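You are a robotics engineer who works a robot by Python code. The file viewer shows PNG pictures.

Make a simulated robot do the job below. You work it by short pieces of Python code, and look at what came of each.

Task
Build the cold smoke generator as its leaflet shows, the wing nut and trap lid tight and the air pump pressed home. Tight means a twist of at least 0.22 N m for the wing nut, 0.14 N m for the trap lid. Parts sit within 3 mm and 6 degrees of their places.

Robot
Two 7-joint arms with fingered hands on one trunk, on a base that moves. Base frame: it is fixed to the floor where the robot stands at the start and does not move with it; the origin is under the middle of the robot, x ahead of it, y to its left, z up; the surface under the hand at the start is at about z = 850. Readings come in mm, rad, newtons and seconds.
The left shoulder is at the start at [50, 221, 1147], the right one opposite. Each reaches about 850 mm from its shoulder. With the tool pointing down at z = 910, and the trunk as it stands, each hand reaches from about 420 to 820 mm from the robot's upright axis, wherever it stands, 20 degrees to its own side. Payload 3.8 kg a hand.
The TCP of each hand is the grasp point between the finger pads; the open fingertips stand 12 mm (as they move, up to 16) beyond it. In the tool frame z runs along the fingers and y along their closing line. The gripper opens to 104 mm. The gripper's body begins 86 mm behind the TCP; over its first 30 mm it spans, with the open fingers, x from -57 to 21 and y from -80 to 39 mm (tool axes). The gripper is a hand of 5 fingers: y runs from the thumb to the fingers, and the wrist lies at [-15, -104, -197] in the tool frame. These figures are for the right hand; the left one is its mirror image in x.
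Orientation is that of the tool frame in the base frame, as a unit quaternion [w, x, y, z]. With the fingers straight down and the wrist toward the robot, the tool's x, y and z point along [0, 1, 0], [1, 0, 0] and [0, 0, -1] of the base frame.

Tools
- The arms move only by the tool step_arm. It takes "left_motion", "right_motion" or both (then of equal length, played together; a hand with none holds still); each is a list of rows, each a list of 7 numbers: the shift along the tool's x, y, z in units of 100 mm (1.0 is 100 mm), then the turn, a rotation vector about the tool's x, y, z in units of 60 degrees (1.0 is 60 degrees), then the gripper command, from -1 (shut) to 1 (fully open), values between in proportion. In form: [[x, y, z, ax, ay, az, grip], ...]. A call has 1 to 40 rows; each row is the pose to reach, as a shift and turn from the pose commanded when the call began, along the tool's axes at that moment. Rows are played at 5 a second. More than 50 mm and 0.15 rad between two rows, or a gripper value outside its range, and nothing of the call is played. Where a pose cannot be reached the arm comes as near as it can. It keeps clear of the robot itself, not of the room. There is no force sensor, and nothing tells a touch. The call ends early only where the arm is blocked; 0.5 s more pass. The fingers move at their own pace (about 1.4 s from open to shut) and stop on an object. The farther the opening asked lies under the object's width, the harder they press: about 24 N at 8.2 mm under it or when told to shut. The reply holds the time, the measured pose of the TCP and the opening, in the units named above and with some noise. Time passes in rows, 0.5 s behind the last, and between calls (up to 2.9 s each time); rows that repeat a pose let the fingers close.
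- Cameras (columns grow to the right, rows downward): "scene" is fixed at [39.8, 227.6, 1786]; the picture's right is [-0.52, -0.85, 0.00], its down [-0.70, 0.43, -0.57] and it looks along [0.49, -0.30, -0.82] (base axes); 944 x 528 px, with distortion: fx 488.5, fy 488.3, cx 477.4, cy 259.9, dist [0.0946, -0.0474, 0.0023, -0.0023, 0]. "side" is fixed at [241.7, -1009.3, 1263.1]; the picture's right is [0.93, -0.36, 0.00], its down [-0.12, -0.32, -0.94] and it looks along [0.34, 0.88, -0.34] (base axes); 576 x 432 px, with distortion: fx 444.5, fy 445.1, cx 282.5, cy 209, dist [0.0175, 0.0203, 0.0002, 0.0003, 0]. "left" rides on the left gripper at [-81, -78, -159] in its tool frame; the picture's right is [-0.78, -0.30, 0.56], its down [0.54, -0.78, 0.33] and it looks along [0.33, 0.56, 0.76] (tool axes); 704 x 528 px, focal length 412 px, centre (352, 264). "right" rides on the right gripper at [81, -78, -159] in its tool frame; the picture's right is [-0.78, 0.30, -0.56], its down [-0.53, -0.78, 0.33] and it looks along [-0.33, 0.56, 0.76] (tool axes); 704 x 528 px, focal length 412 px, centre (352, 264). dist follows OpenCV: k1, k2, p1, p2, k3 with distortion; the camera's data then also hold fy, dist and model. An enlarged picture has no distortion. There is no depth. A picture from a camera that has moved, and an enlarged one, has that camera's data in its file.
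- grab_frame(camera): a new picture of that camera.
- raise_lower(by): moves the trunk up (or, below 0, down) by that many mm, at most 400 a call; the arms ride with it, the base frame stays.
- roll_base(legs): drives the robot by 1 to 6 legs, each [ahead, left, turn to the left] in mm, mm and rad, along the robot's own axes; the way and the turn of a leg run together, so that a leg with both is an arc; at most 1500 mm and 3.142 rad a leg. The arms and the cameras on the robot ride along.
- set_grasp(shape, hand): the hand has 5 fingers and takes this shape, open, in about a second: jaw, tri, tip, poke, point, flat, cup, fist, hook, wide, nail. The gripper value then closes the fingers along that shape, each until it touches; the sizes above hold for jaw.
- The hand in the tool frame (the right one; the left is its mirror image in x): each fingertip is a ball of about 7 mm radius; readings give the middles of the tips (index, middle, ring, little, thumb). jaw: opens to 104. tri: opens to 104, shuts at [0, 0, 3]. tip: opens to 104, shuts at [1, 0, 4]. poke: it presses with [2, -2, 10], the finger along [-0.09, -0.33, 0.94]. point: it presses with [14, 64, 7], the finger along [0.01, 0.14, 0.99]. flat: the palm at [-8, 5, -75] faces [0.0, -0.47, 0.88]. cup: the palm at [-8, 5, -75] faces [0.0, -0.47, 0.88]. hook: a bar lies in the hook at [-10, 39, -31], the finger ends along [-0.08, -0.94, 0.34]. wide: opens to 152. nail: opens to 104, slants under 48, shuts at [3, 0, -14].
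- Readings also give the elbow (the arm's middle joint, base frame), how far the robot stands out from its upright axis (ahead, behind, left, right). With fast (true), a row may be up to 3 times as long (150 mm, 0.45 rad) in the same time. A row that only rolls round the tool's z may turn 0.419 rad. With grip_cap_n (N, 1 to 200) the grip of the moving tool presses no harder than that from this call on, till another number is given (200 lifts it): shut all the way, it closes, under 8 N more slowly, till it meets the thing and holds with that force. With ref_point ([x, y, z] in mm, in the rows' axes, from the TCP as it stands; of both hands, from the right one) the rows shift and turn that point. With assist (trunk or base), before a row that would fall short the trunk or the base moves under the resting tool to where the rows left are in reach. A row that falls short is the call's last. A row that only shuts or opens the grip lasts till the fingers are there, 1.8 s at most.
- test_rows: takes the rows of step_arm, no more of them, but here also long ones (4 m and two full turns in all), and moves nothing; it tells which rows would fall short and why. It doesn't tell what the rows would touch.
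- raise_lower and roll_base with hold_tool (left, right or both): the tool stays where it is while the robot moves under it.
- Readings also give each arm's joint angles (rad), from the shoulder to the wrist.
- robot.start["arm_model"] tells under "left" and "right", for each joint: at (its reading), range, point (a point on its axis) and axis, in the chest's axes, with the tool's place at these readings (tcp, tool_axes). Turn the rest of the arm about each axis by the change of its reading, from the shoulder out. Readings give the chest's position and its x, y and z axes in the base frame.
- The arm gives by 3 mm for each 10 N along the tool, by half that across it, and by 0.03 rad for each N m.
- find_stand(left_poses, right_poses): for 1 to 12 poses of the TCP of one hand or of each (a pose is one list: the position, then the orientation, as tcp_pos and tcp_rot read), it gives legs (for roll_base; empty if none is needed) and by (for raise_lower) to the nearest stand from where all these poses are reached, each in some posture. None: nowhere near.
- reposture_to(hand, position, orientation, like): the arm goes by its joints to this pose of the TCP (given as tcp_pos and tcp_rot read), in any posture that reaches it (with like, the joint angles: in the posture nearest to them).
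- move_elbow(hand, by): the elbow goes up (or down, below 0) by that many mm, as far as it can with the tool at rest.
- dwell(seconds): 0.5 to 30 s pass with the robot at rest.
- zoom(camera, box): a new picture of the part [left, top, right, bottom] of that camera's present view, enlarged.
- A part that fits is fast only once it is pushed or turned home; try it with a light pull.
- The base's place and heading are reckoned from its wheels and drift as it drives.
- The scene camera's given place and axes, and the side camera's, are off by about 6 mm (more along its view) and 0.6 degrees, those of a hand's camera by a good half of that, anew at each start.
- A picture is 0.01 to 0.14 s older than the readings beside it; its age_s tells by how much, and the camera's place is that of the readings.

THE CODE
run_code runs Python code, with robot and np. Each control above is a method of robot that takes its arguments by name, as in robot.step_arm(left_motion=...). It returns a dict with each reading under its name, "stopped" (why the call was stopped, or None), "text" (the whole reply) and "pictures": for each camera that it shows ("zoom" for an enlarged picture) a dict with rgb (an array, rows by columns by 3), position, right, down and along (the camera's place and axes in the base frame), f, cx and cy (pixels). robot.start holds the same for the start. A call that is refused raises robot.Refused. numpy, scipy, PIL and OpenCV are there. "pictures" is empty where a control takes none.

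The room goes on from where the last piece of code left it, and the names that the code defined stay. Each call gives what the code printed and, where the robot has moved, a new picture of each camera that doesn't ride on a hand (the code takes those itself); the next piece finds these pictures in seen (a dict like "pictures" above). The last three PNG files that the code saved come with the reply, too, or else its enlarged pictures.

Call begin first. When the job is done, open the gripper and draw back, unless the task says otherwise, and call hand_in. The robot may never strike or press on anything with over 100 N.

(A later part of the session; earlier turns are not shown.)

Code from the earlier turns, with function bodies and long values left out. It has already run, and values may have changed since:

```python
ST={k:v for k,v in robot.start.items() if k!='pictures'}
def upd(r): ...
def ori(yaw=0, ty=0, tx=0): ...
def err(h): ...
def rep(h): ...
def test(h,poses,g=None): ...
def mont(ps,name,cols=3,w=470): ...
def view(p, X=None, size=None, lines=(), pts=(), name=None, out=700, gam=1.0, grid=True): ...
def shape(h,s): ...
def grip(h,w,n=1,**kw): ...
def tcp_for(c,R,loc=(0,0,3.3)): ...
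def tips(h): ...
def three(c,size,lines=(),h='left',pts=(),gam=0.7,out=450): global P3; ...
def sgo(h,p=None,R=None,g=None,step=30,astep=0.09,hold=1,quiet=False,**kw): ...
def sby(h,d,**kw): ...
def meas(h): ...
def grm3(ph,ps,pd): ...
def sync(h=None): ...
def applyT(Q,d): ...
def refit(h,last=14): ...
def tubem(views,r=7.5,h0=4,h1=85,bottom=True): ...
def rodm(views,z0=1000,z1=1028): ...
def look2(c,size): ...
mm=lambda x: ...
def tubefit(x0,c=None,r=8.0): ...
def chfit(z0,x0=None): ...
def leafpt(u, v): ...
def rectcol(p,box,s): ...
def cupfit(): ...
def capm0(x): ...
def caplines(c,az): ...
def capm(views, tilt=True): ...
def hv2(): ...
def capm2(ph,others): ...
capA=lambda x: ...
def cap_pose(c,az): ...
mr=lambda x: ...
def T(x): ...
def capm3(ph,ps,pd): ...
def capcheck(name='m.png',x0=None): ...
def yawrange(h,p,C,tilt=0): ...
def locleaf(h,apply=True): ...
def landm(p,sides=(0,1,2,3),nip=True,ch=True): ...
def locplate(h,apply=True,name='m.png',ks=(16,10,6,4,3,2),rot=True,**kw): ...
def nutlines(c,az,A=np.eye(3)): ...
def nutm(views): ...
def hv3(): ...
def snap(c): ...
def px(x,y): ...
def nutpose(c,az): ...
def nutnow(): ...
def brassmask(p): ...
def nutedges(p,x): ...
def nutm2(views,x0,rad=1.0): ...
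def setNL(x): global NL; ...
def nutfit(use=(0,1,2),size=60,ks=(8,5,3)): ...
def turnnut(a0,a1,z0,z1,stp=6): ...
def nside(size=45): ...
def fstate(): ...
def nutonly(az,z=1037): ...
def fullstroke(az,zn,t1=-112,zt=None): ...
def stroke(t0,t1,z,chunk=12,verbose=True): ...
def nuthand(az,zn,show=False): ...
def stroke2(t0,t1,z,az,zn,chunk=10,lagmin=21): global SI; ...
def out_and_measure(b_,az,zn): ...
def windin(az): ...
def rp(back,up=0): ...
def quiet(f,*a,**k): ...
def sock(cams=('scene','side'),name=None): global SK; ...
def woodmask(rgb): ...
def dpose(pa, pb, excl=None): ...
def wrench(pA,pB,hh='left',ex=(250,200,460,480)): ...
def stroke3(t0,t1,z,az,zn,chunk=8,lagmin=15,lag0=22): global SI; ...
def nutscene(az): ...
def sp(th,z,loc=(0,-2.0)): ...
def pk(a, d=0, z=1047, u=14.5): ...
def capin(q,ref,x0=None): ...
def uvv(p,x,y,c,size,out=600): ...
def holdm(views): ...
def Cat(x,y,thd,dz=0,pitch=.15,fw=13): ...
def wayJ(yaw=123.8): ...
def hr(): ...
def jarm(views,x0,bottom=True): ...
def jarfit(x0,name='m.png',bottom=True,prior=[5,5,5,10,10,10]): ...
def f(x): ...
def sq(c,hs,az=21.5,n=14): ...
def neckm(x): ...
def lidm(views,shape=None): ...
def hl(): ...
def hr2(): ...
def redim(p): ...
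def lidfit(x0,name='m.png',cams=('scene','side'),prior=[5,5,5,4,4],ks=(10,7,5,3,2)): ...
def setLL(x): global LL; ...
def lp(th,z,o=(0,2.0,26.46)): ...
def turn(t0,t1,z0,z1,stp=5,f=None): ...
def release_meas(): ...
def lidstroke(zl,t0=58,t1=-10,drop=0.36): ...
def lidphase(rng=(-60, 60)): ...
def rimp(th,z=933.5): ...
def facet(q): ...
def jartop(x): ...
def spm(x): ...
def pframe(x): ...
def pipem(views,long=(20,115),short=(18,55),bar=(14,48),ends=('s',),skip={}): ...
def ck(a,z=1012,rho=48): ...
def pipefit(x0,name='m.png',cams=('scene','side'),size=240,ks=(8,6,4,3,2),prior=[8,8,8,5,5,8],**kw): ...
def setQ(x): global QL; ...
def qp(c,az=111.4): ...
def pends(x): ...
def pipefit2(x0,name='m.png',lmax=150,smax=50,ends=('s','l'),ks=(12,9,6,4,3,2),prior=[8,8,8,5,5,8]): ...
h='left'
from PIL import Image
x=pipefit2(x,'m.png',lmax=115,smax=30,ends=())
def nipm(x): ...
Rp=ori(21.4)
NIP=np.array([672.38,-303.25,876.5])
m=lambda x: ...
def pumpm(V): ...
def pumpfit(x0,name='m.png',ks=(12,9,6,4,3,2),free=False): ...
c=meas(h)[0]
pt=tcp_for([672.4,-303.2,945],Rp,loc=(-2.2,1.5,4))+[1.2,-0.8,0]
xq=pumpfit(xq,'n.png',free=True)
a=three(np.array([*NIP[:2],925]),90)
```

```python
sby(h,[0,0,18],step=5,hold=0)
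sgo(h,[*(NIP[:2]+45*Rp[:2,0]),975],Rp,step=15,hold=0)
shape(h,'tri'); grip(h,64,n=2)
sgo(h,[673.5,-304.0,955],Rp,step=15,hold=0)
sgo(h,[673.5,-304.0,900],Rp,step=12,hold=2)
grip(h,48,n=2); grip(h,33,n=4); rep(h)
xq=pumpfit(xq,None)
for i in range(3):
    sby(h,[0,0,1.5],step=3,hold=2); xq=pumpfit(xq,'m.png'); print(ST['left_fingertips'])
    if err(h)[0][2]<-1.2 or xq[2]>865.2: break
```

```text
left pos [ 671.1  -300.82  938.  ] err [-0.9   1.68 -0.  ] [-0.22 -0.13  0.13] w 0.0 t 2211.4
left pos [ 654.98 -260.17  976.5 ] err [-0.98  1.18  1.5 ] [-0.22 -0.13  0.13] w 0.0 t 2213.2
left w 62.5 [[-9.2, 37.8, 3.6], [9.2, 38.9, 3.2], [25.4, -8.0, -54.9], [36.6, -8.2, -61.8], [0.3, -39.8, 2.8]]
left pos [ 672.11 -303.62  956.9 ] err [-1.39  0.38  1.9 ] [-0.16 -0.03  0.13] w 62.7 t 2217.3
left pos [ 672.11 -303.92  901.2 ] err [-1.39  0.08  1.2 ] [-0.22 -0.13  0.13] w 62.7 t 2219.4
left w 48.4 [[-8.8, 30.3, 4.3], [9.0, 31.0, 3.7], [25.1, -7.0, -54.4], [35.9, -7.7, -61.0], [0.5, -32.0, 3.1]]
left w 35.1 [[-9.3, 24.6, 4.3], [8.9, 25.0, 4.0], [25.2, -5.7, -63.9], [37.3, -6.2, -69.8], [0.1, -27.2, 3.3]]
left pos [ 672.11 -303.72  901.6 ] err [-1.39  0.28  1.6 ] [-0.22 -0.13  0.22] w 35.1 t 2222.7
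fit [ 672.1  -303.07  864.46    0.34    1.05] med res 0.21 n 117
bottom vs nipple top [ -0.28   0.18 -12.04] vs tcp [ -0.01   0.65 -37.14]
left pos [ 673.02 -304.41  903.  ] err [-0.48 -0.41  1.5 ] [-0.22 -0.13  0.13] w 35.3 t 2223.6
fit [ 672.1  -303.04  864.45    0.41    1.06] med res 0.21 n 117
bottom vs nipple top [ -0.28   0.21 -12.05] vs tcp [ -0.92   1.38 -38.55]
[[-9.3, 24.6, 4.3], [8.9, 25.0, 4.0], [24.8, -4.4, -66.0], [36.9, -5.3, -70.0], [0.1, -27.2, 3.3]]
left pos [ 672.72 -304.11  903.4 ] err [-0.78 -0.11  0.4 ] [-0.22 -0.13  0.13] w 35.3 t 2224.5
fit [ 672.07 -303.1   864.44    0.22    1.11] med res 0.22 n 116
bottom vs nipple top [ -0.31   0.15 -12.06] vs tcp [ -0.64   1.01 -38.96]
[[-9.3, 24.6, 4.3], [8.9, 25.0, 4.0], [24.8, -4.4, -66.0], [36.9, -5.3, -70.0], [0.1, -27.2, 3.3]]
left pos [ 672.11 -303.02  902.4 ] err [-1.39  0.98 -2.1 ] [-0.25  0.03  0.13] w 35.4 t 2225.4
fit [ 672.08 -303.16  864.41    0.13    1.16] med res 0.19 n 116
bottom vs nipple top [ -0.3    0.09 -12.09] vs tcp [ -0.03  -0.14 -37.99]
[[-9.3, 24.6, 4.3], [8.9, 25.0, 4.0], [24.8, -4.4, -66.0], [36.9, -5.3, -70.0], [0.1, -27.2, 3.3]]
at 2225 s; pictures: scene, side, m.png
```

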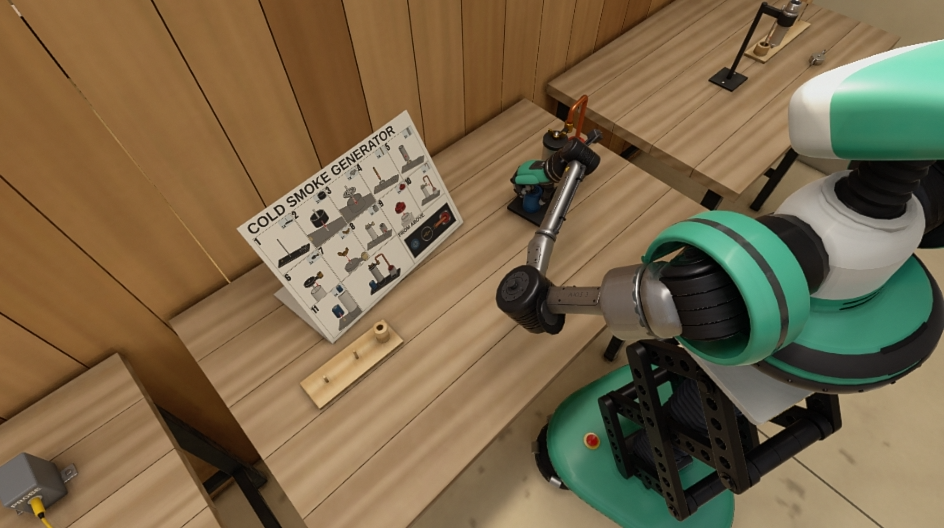

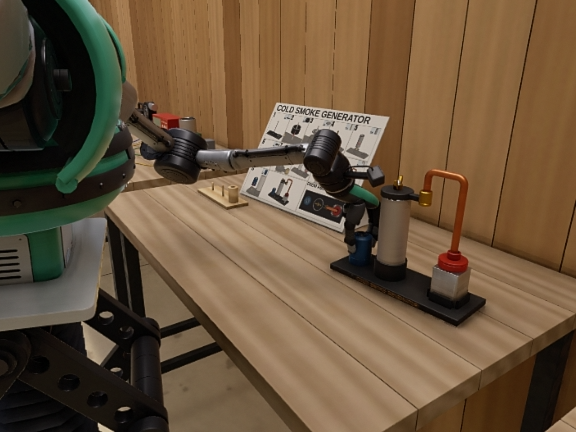

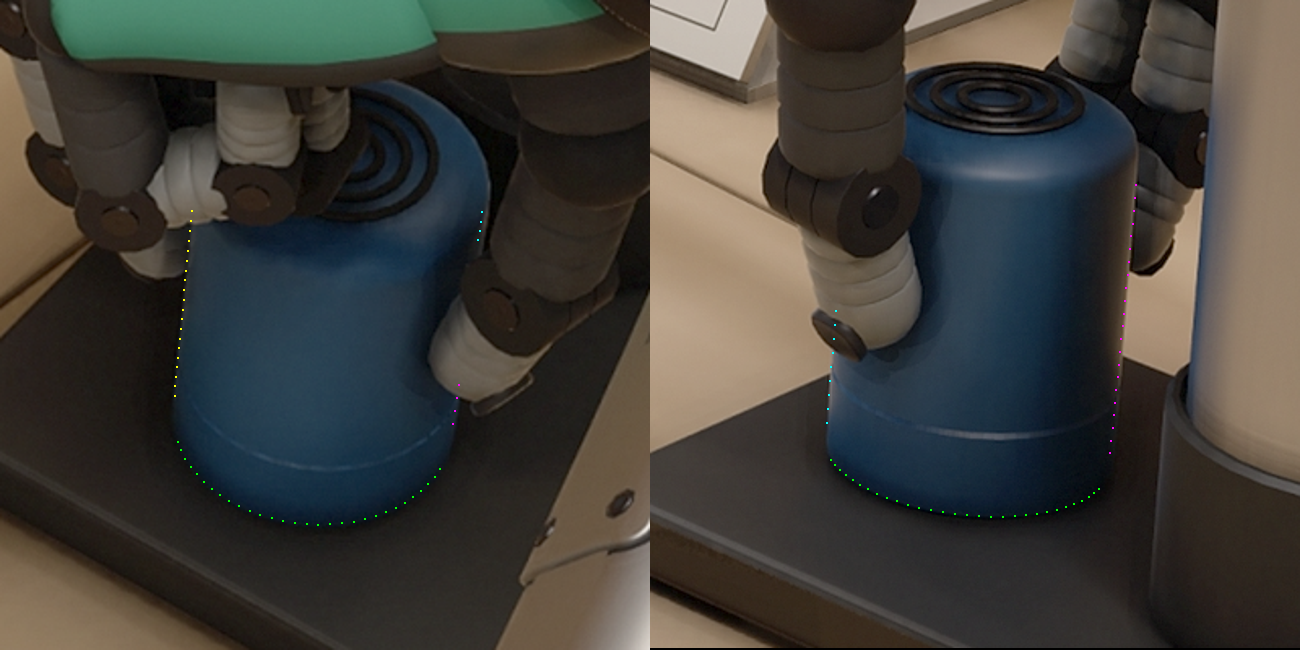

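```python
sby(h,[0,0,-6.5],step=3,hold=2); sby(h,[0,0,2],step=3,hold=1)
grip(h,46,n=2); grip(h,64,n=2)
sby(h,[0,0,55],step=12,hold=0)
sgo(h,[*(NIP[:2]+60*Rp[:2,0]),985],Rp,step=15,hold=0)
sgo(h,[560,-150,1060],Rp,step=30,hold=1); print(ST['left_elbow'])
xq=pumpfit(xq,'n.png',free=True)
x=pipefit2(x,'m.png',lmax=115,smax=30,ends=())
```

```text
left pos [ 672.72 -304.11  901.5 ] err [-0.78 -0.11  3.5 ] [-0.29 -0.22  0.13] w 36.3 t 2226.7
left pos [ 672.52 -304.42  901.3 ] err [-0.98 -0.42  1.3 ] [-0.22 -0.13  0.13] w 36.6 t 2227.4
left w 46.1 [[-9.3, 30.2, 4.0], [9.3, 30.3, 4.5], [24.8, -5.6, -56.7], [37.1, -7.9, -63.3], [-0.6, -30.7, 3.2]]
left w 63.7 [[-9.0, 38.6, 3.7], [9.2, 38.9, 3.7], [24.9, -6.2, -54.9], [35.8, -7.7, -62.0], [0.5, -40.2, 3.2]]
left pos [ 672.91 -303.01  956.2 ] err [-0.59  0.99  1.2 ] [-0.22 -0.13  0.13] w 63.6 t 2232.0
left pos [ 649.43 -246.09  986.6 ] err [-1.06  1.3   1.6 ] [-0.22 -0.13  0.13] w 63.6 t 2234.0
left pos [ 557.62 -148.88 1061.7 ] err [-2.38  1.12  1.7 ] [-0.29 -0.22  0.13] w 63.6 t 2236.0
[265.0, 76.8, 1156.2]
fit [ 672.56 -302.87  864.55    0.59   -0.14] med res 0.27 n 120
bottom vs nipple top [  0.18   0.38 -11.95] vs tcp [ 114.94 -154.   -197.15]
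fit [ 743.   -480.   1075.17    0.07    0.94  111.85] med res 0.26 n 167
long end [ -1.4    0.25 916.09] short end [   0.03   -0.5  1019.42]
at 2236 s; pictures: scene, side, n.png, m.png
```

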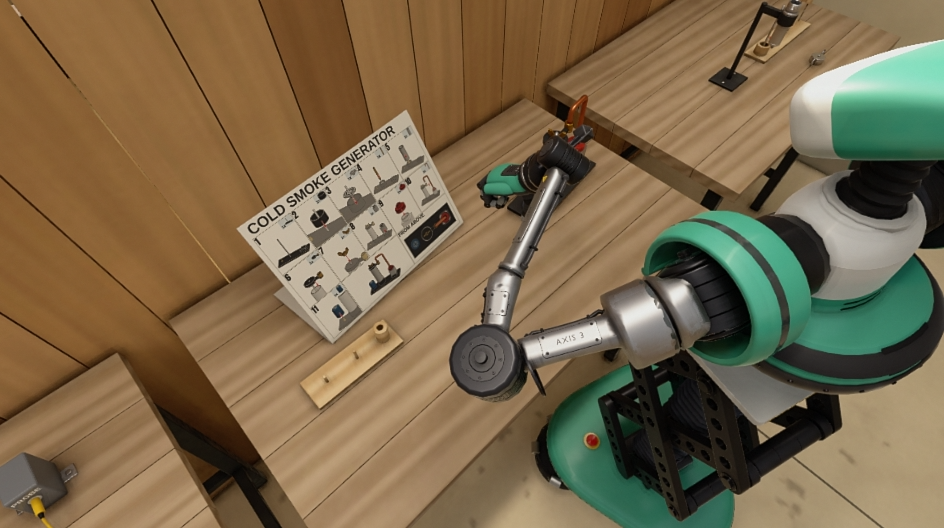

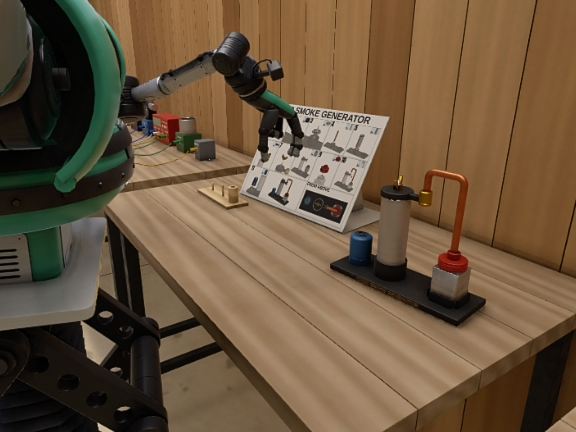

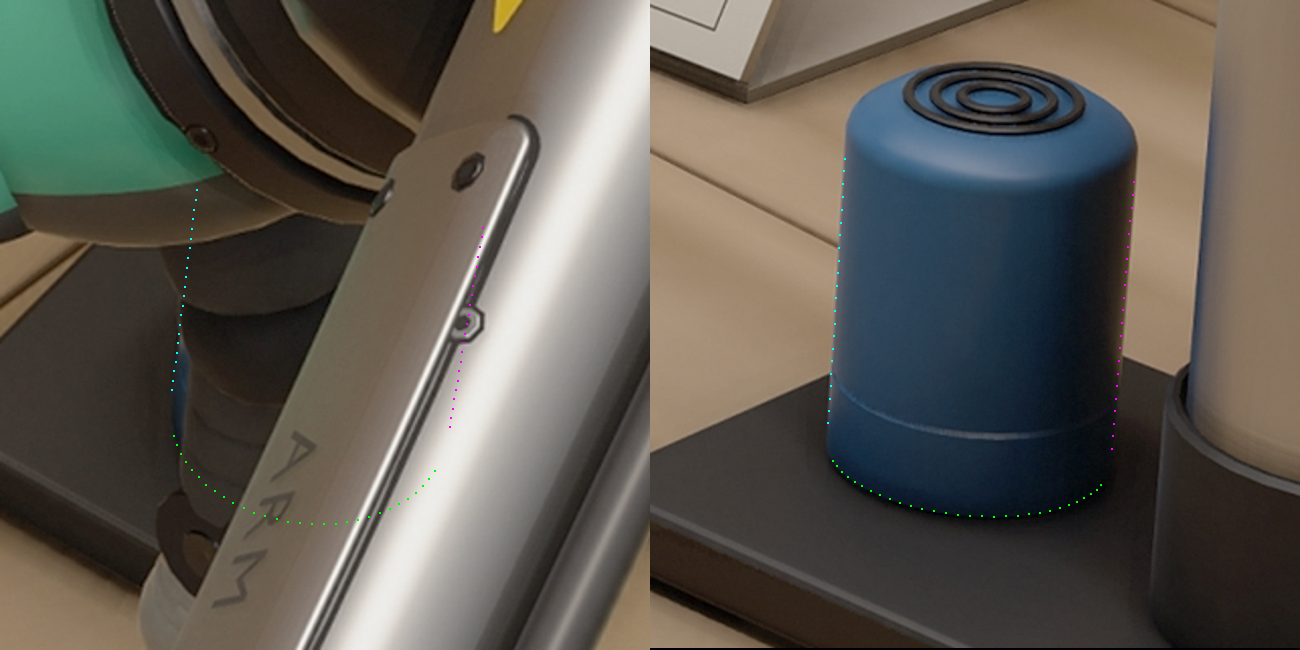

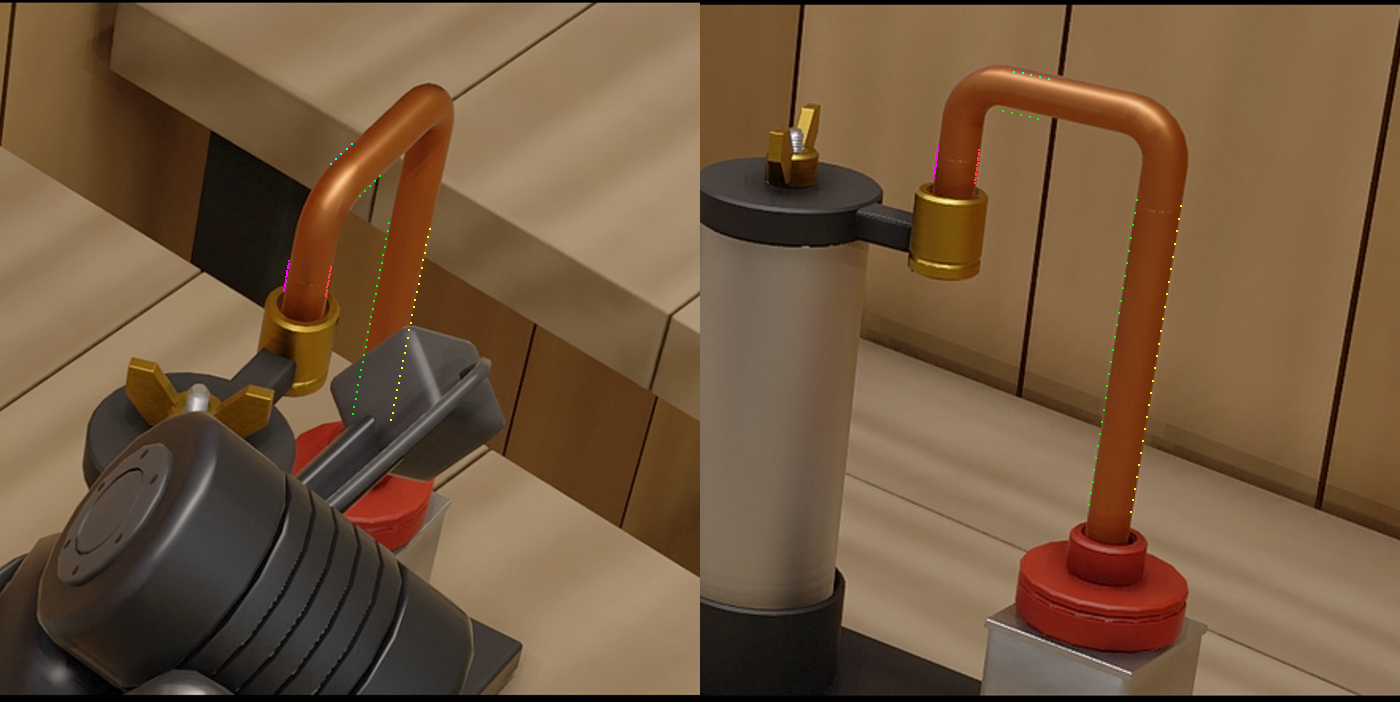

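```python
print(test(h,[([540,20,1150],ori(45))]))
sgo(h,[540,20,1150],ori(45),step=30,hold=1); print(ST['left_elbow'])
upd(robot.dwell(seconds=3))
xq=pumpfit(xq,None,free=True)
for i in range(2):
    x=pipefit2(x,'m.png',lmax=115,smax=30,ends=()); upd(robot.dwell(seconds=1))
xnut,ims=nutonly(-141,1033.1)
c=np.array([705,-390,965.]); V=look2(c,320); mont([view(p,c,300,out=700,gam=.7,grid=False) for p in V],'n.png',2,700)
mont(ims,'o.png',2,560)
```

```text
every row is in reach
left fingertips at the last pose, as now bent (base frame): [[576.0, 42.0, 1147.0], [563.0, 55.0, 1147.0], [519.0, 34.0, 1206.0], [511.0, 41.0, 1213.0], [514.0, -7.0, 1148.0]]
left pos [ 536.89   20.96 1151.  ] err [-3.11  0.96  1.  ] [ 0.12 -0.3  -0.36] w 63.6 t 2238.5
[149.3, 80.2, 1351.6]
fit [ 672.2  -303.22  864.48   -0.09    0.47] med res 0.26 n 150
bottom vs nipple top [ -0.18   0.03 -12.02] vs tcp [ 134.51 -324.68 -285.72]
fit [ 742.19 -480.55 1076.58    0.64    0.16  111.3 ] med res 0.24 n 182
long end [ -0.07   1.28 917.49] short end [   0.53   -0.28 1021.09]
fit [ 742.1  -480.55 1076.66    0.64    0.11  111.26] med res 0.24 n 181
long end [ -0.01   1.27 917.57] short end [   0.53   -0.26 1021.15]
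fit [ 698.87 -370.38 1033.08   -0.41   -0.24 -141.23] med res 0.4 n 192
fit [ 698.88 -370.41 1033.11   -0.51   -0.33 -141.21] med res 0.27 n 171
at 2244 s; pictures: scene, side, m.png, n.png, o.png
```

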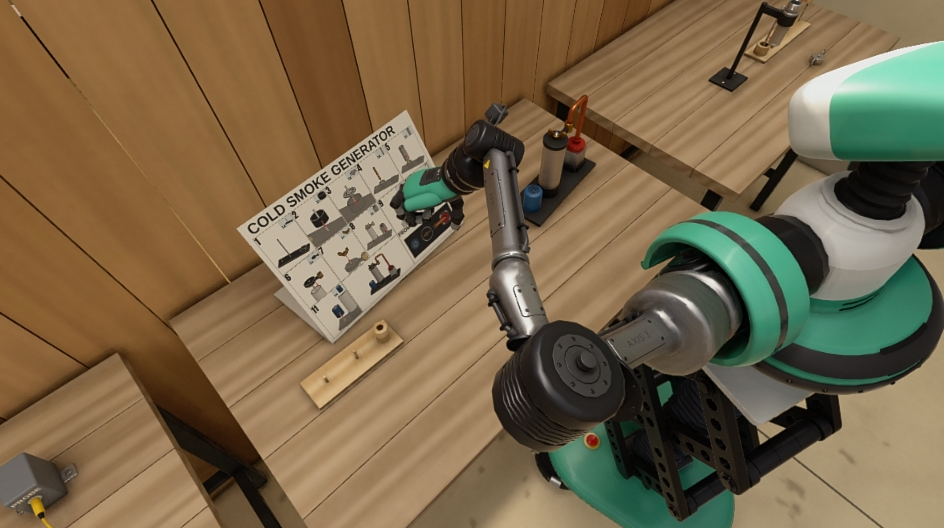

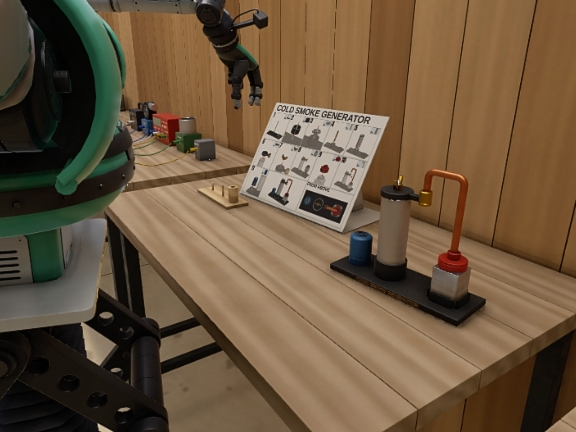

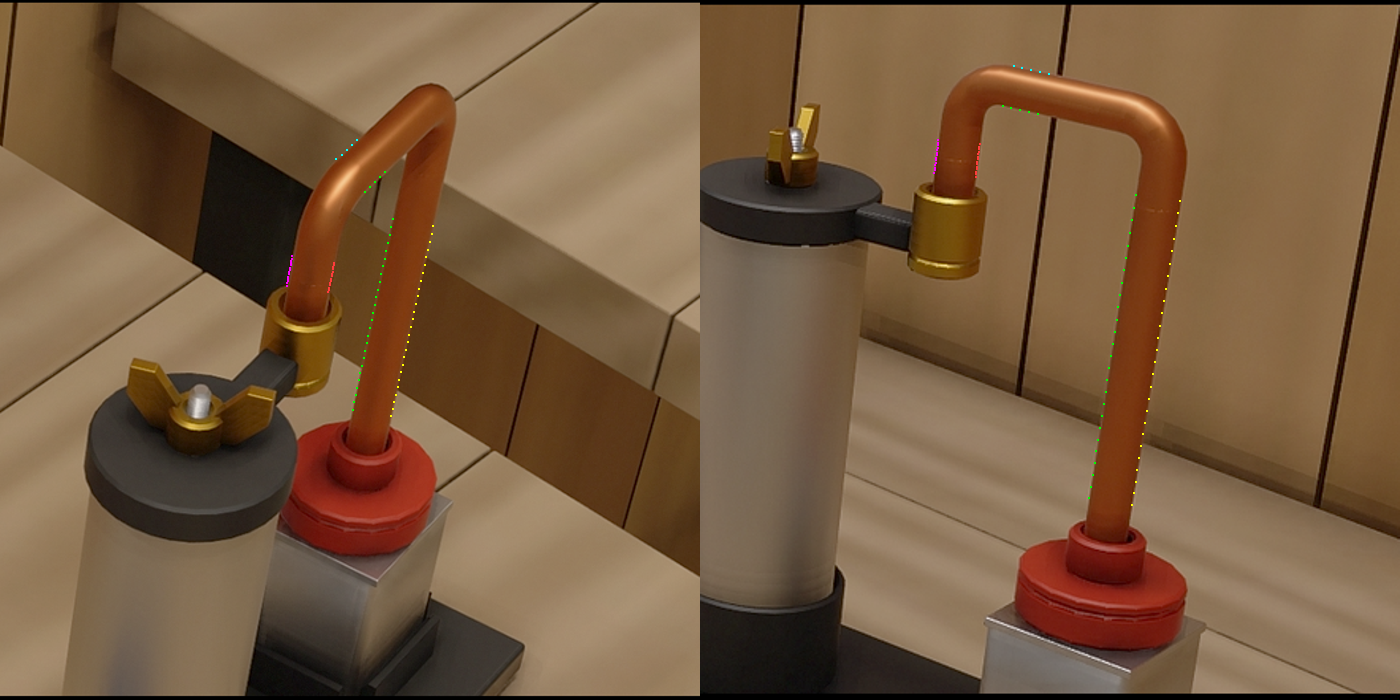

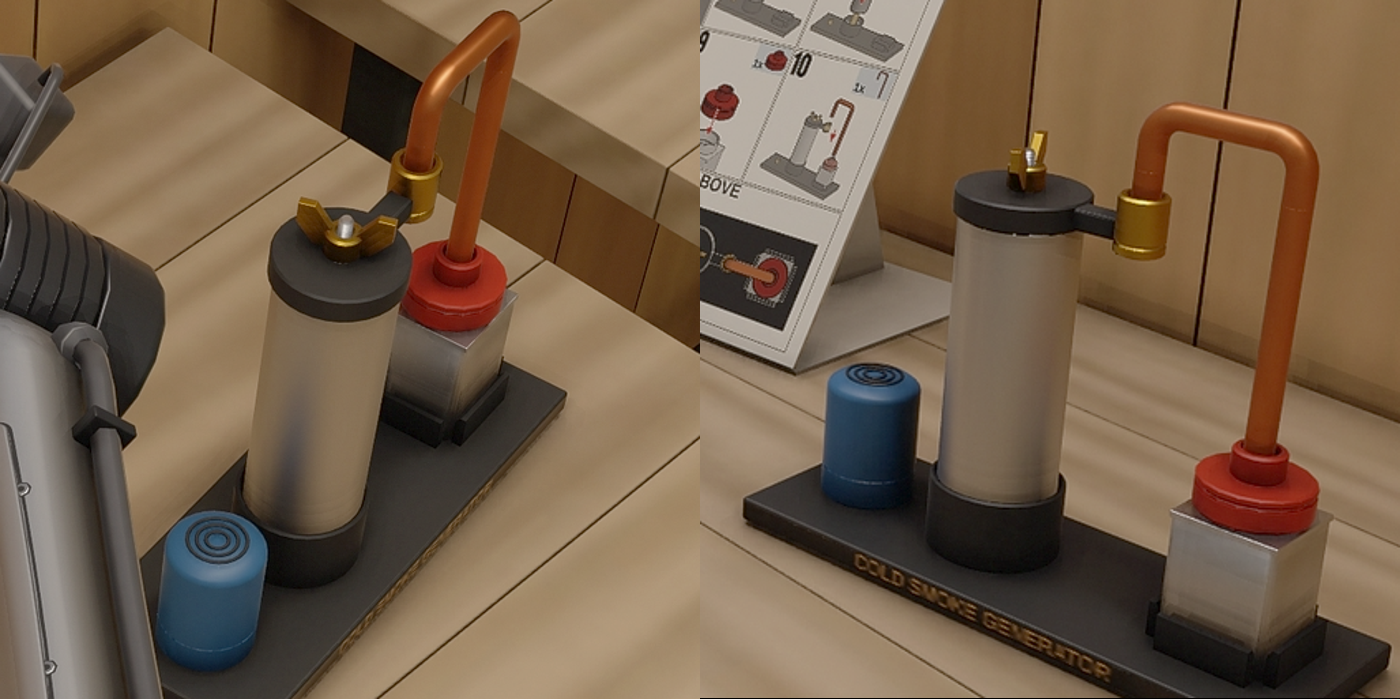

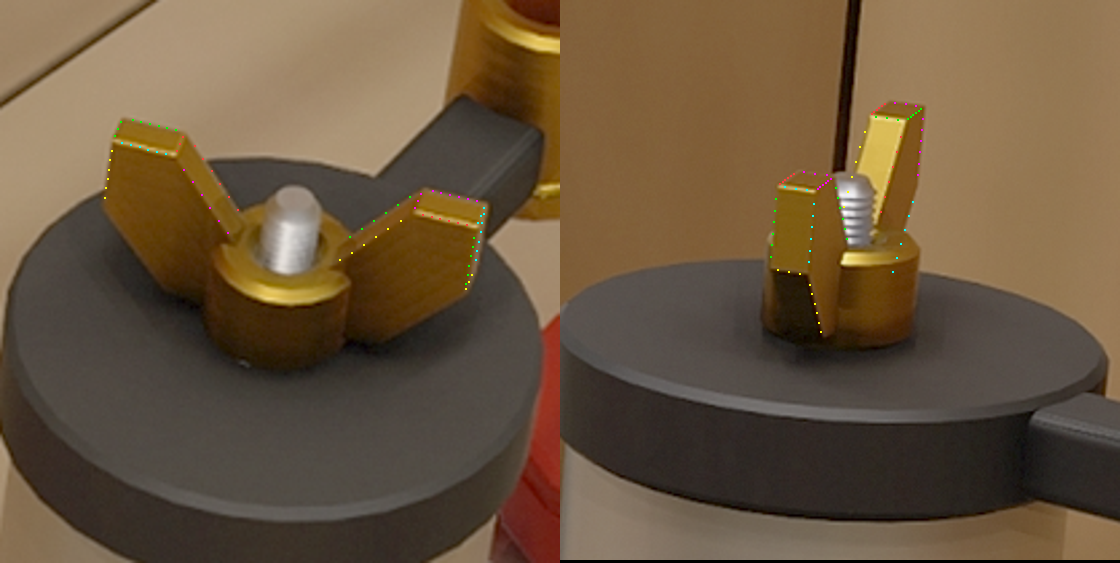

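```python
r1=robot.zoom(camera='scene',box=[355,245,415,300]); Image.fromarray(r1['pictures']['zoom']['rgb']).save('m.png')
r2=robot.zoom(camera='side',box=[262,172,304,208]); Image.fromarray(r2['pictures']['zoom']['rgb']).save('n.png')
```

```text
at 2244 s; pictures: m.png, n.png
```

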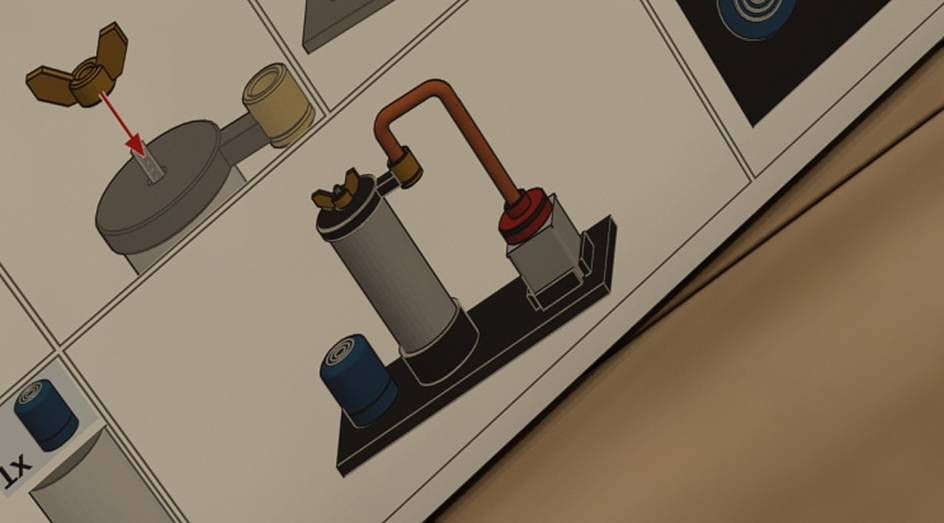

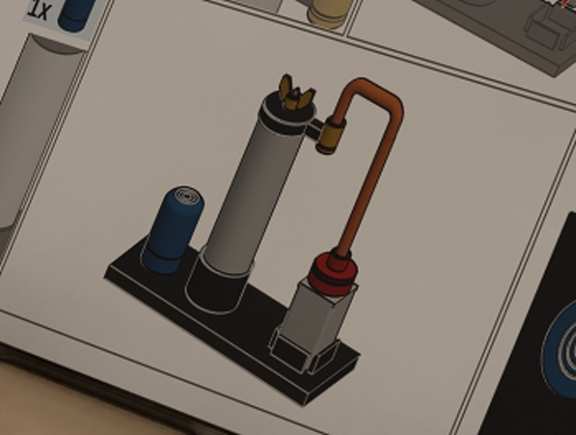

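Request:
hand_in()

```text
Handed in.
```

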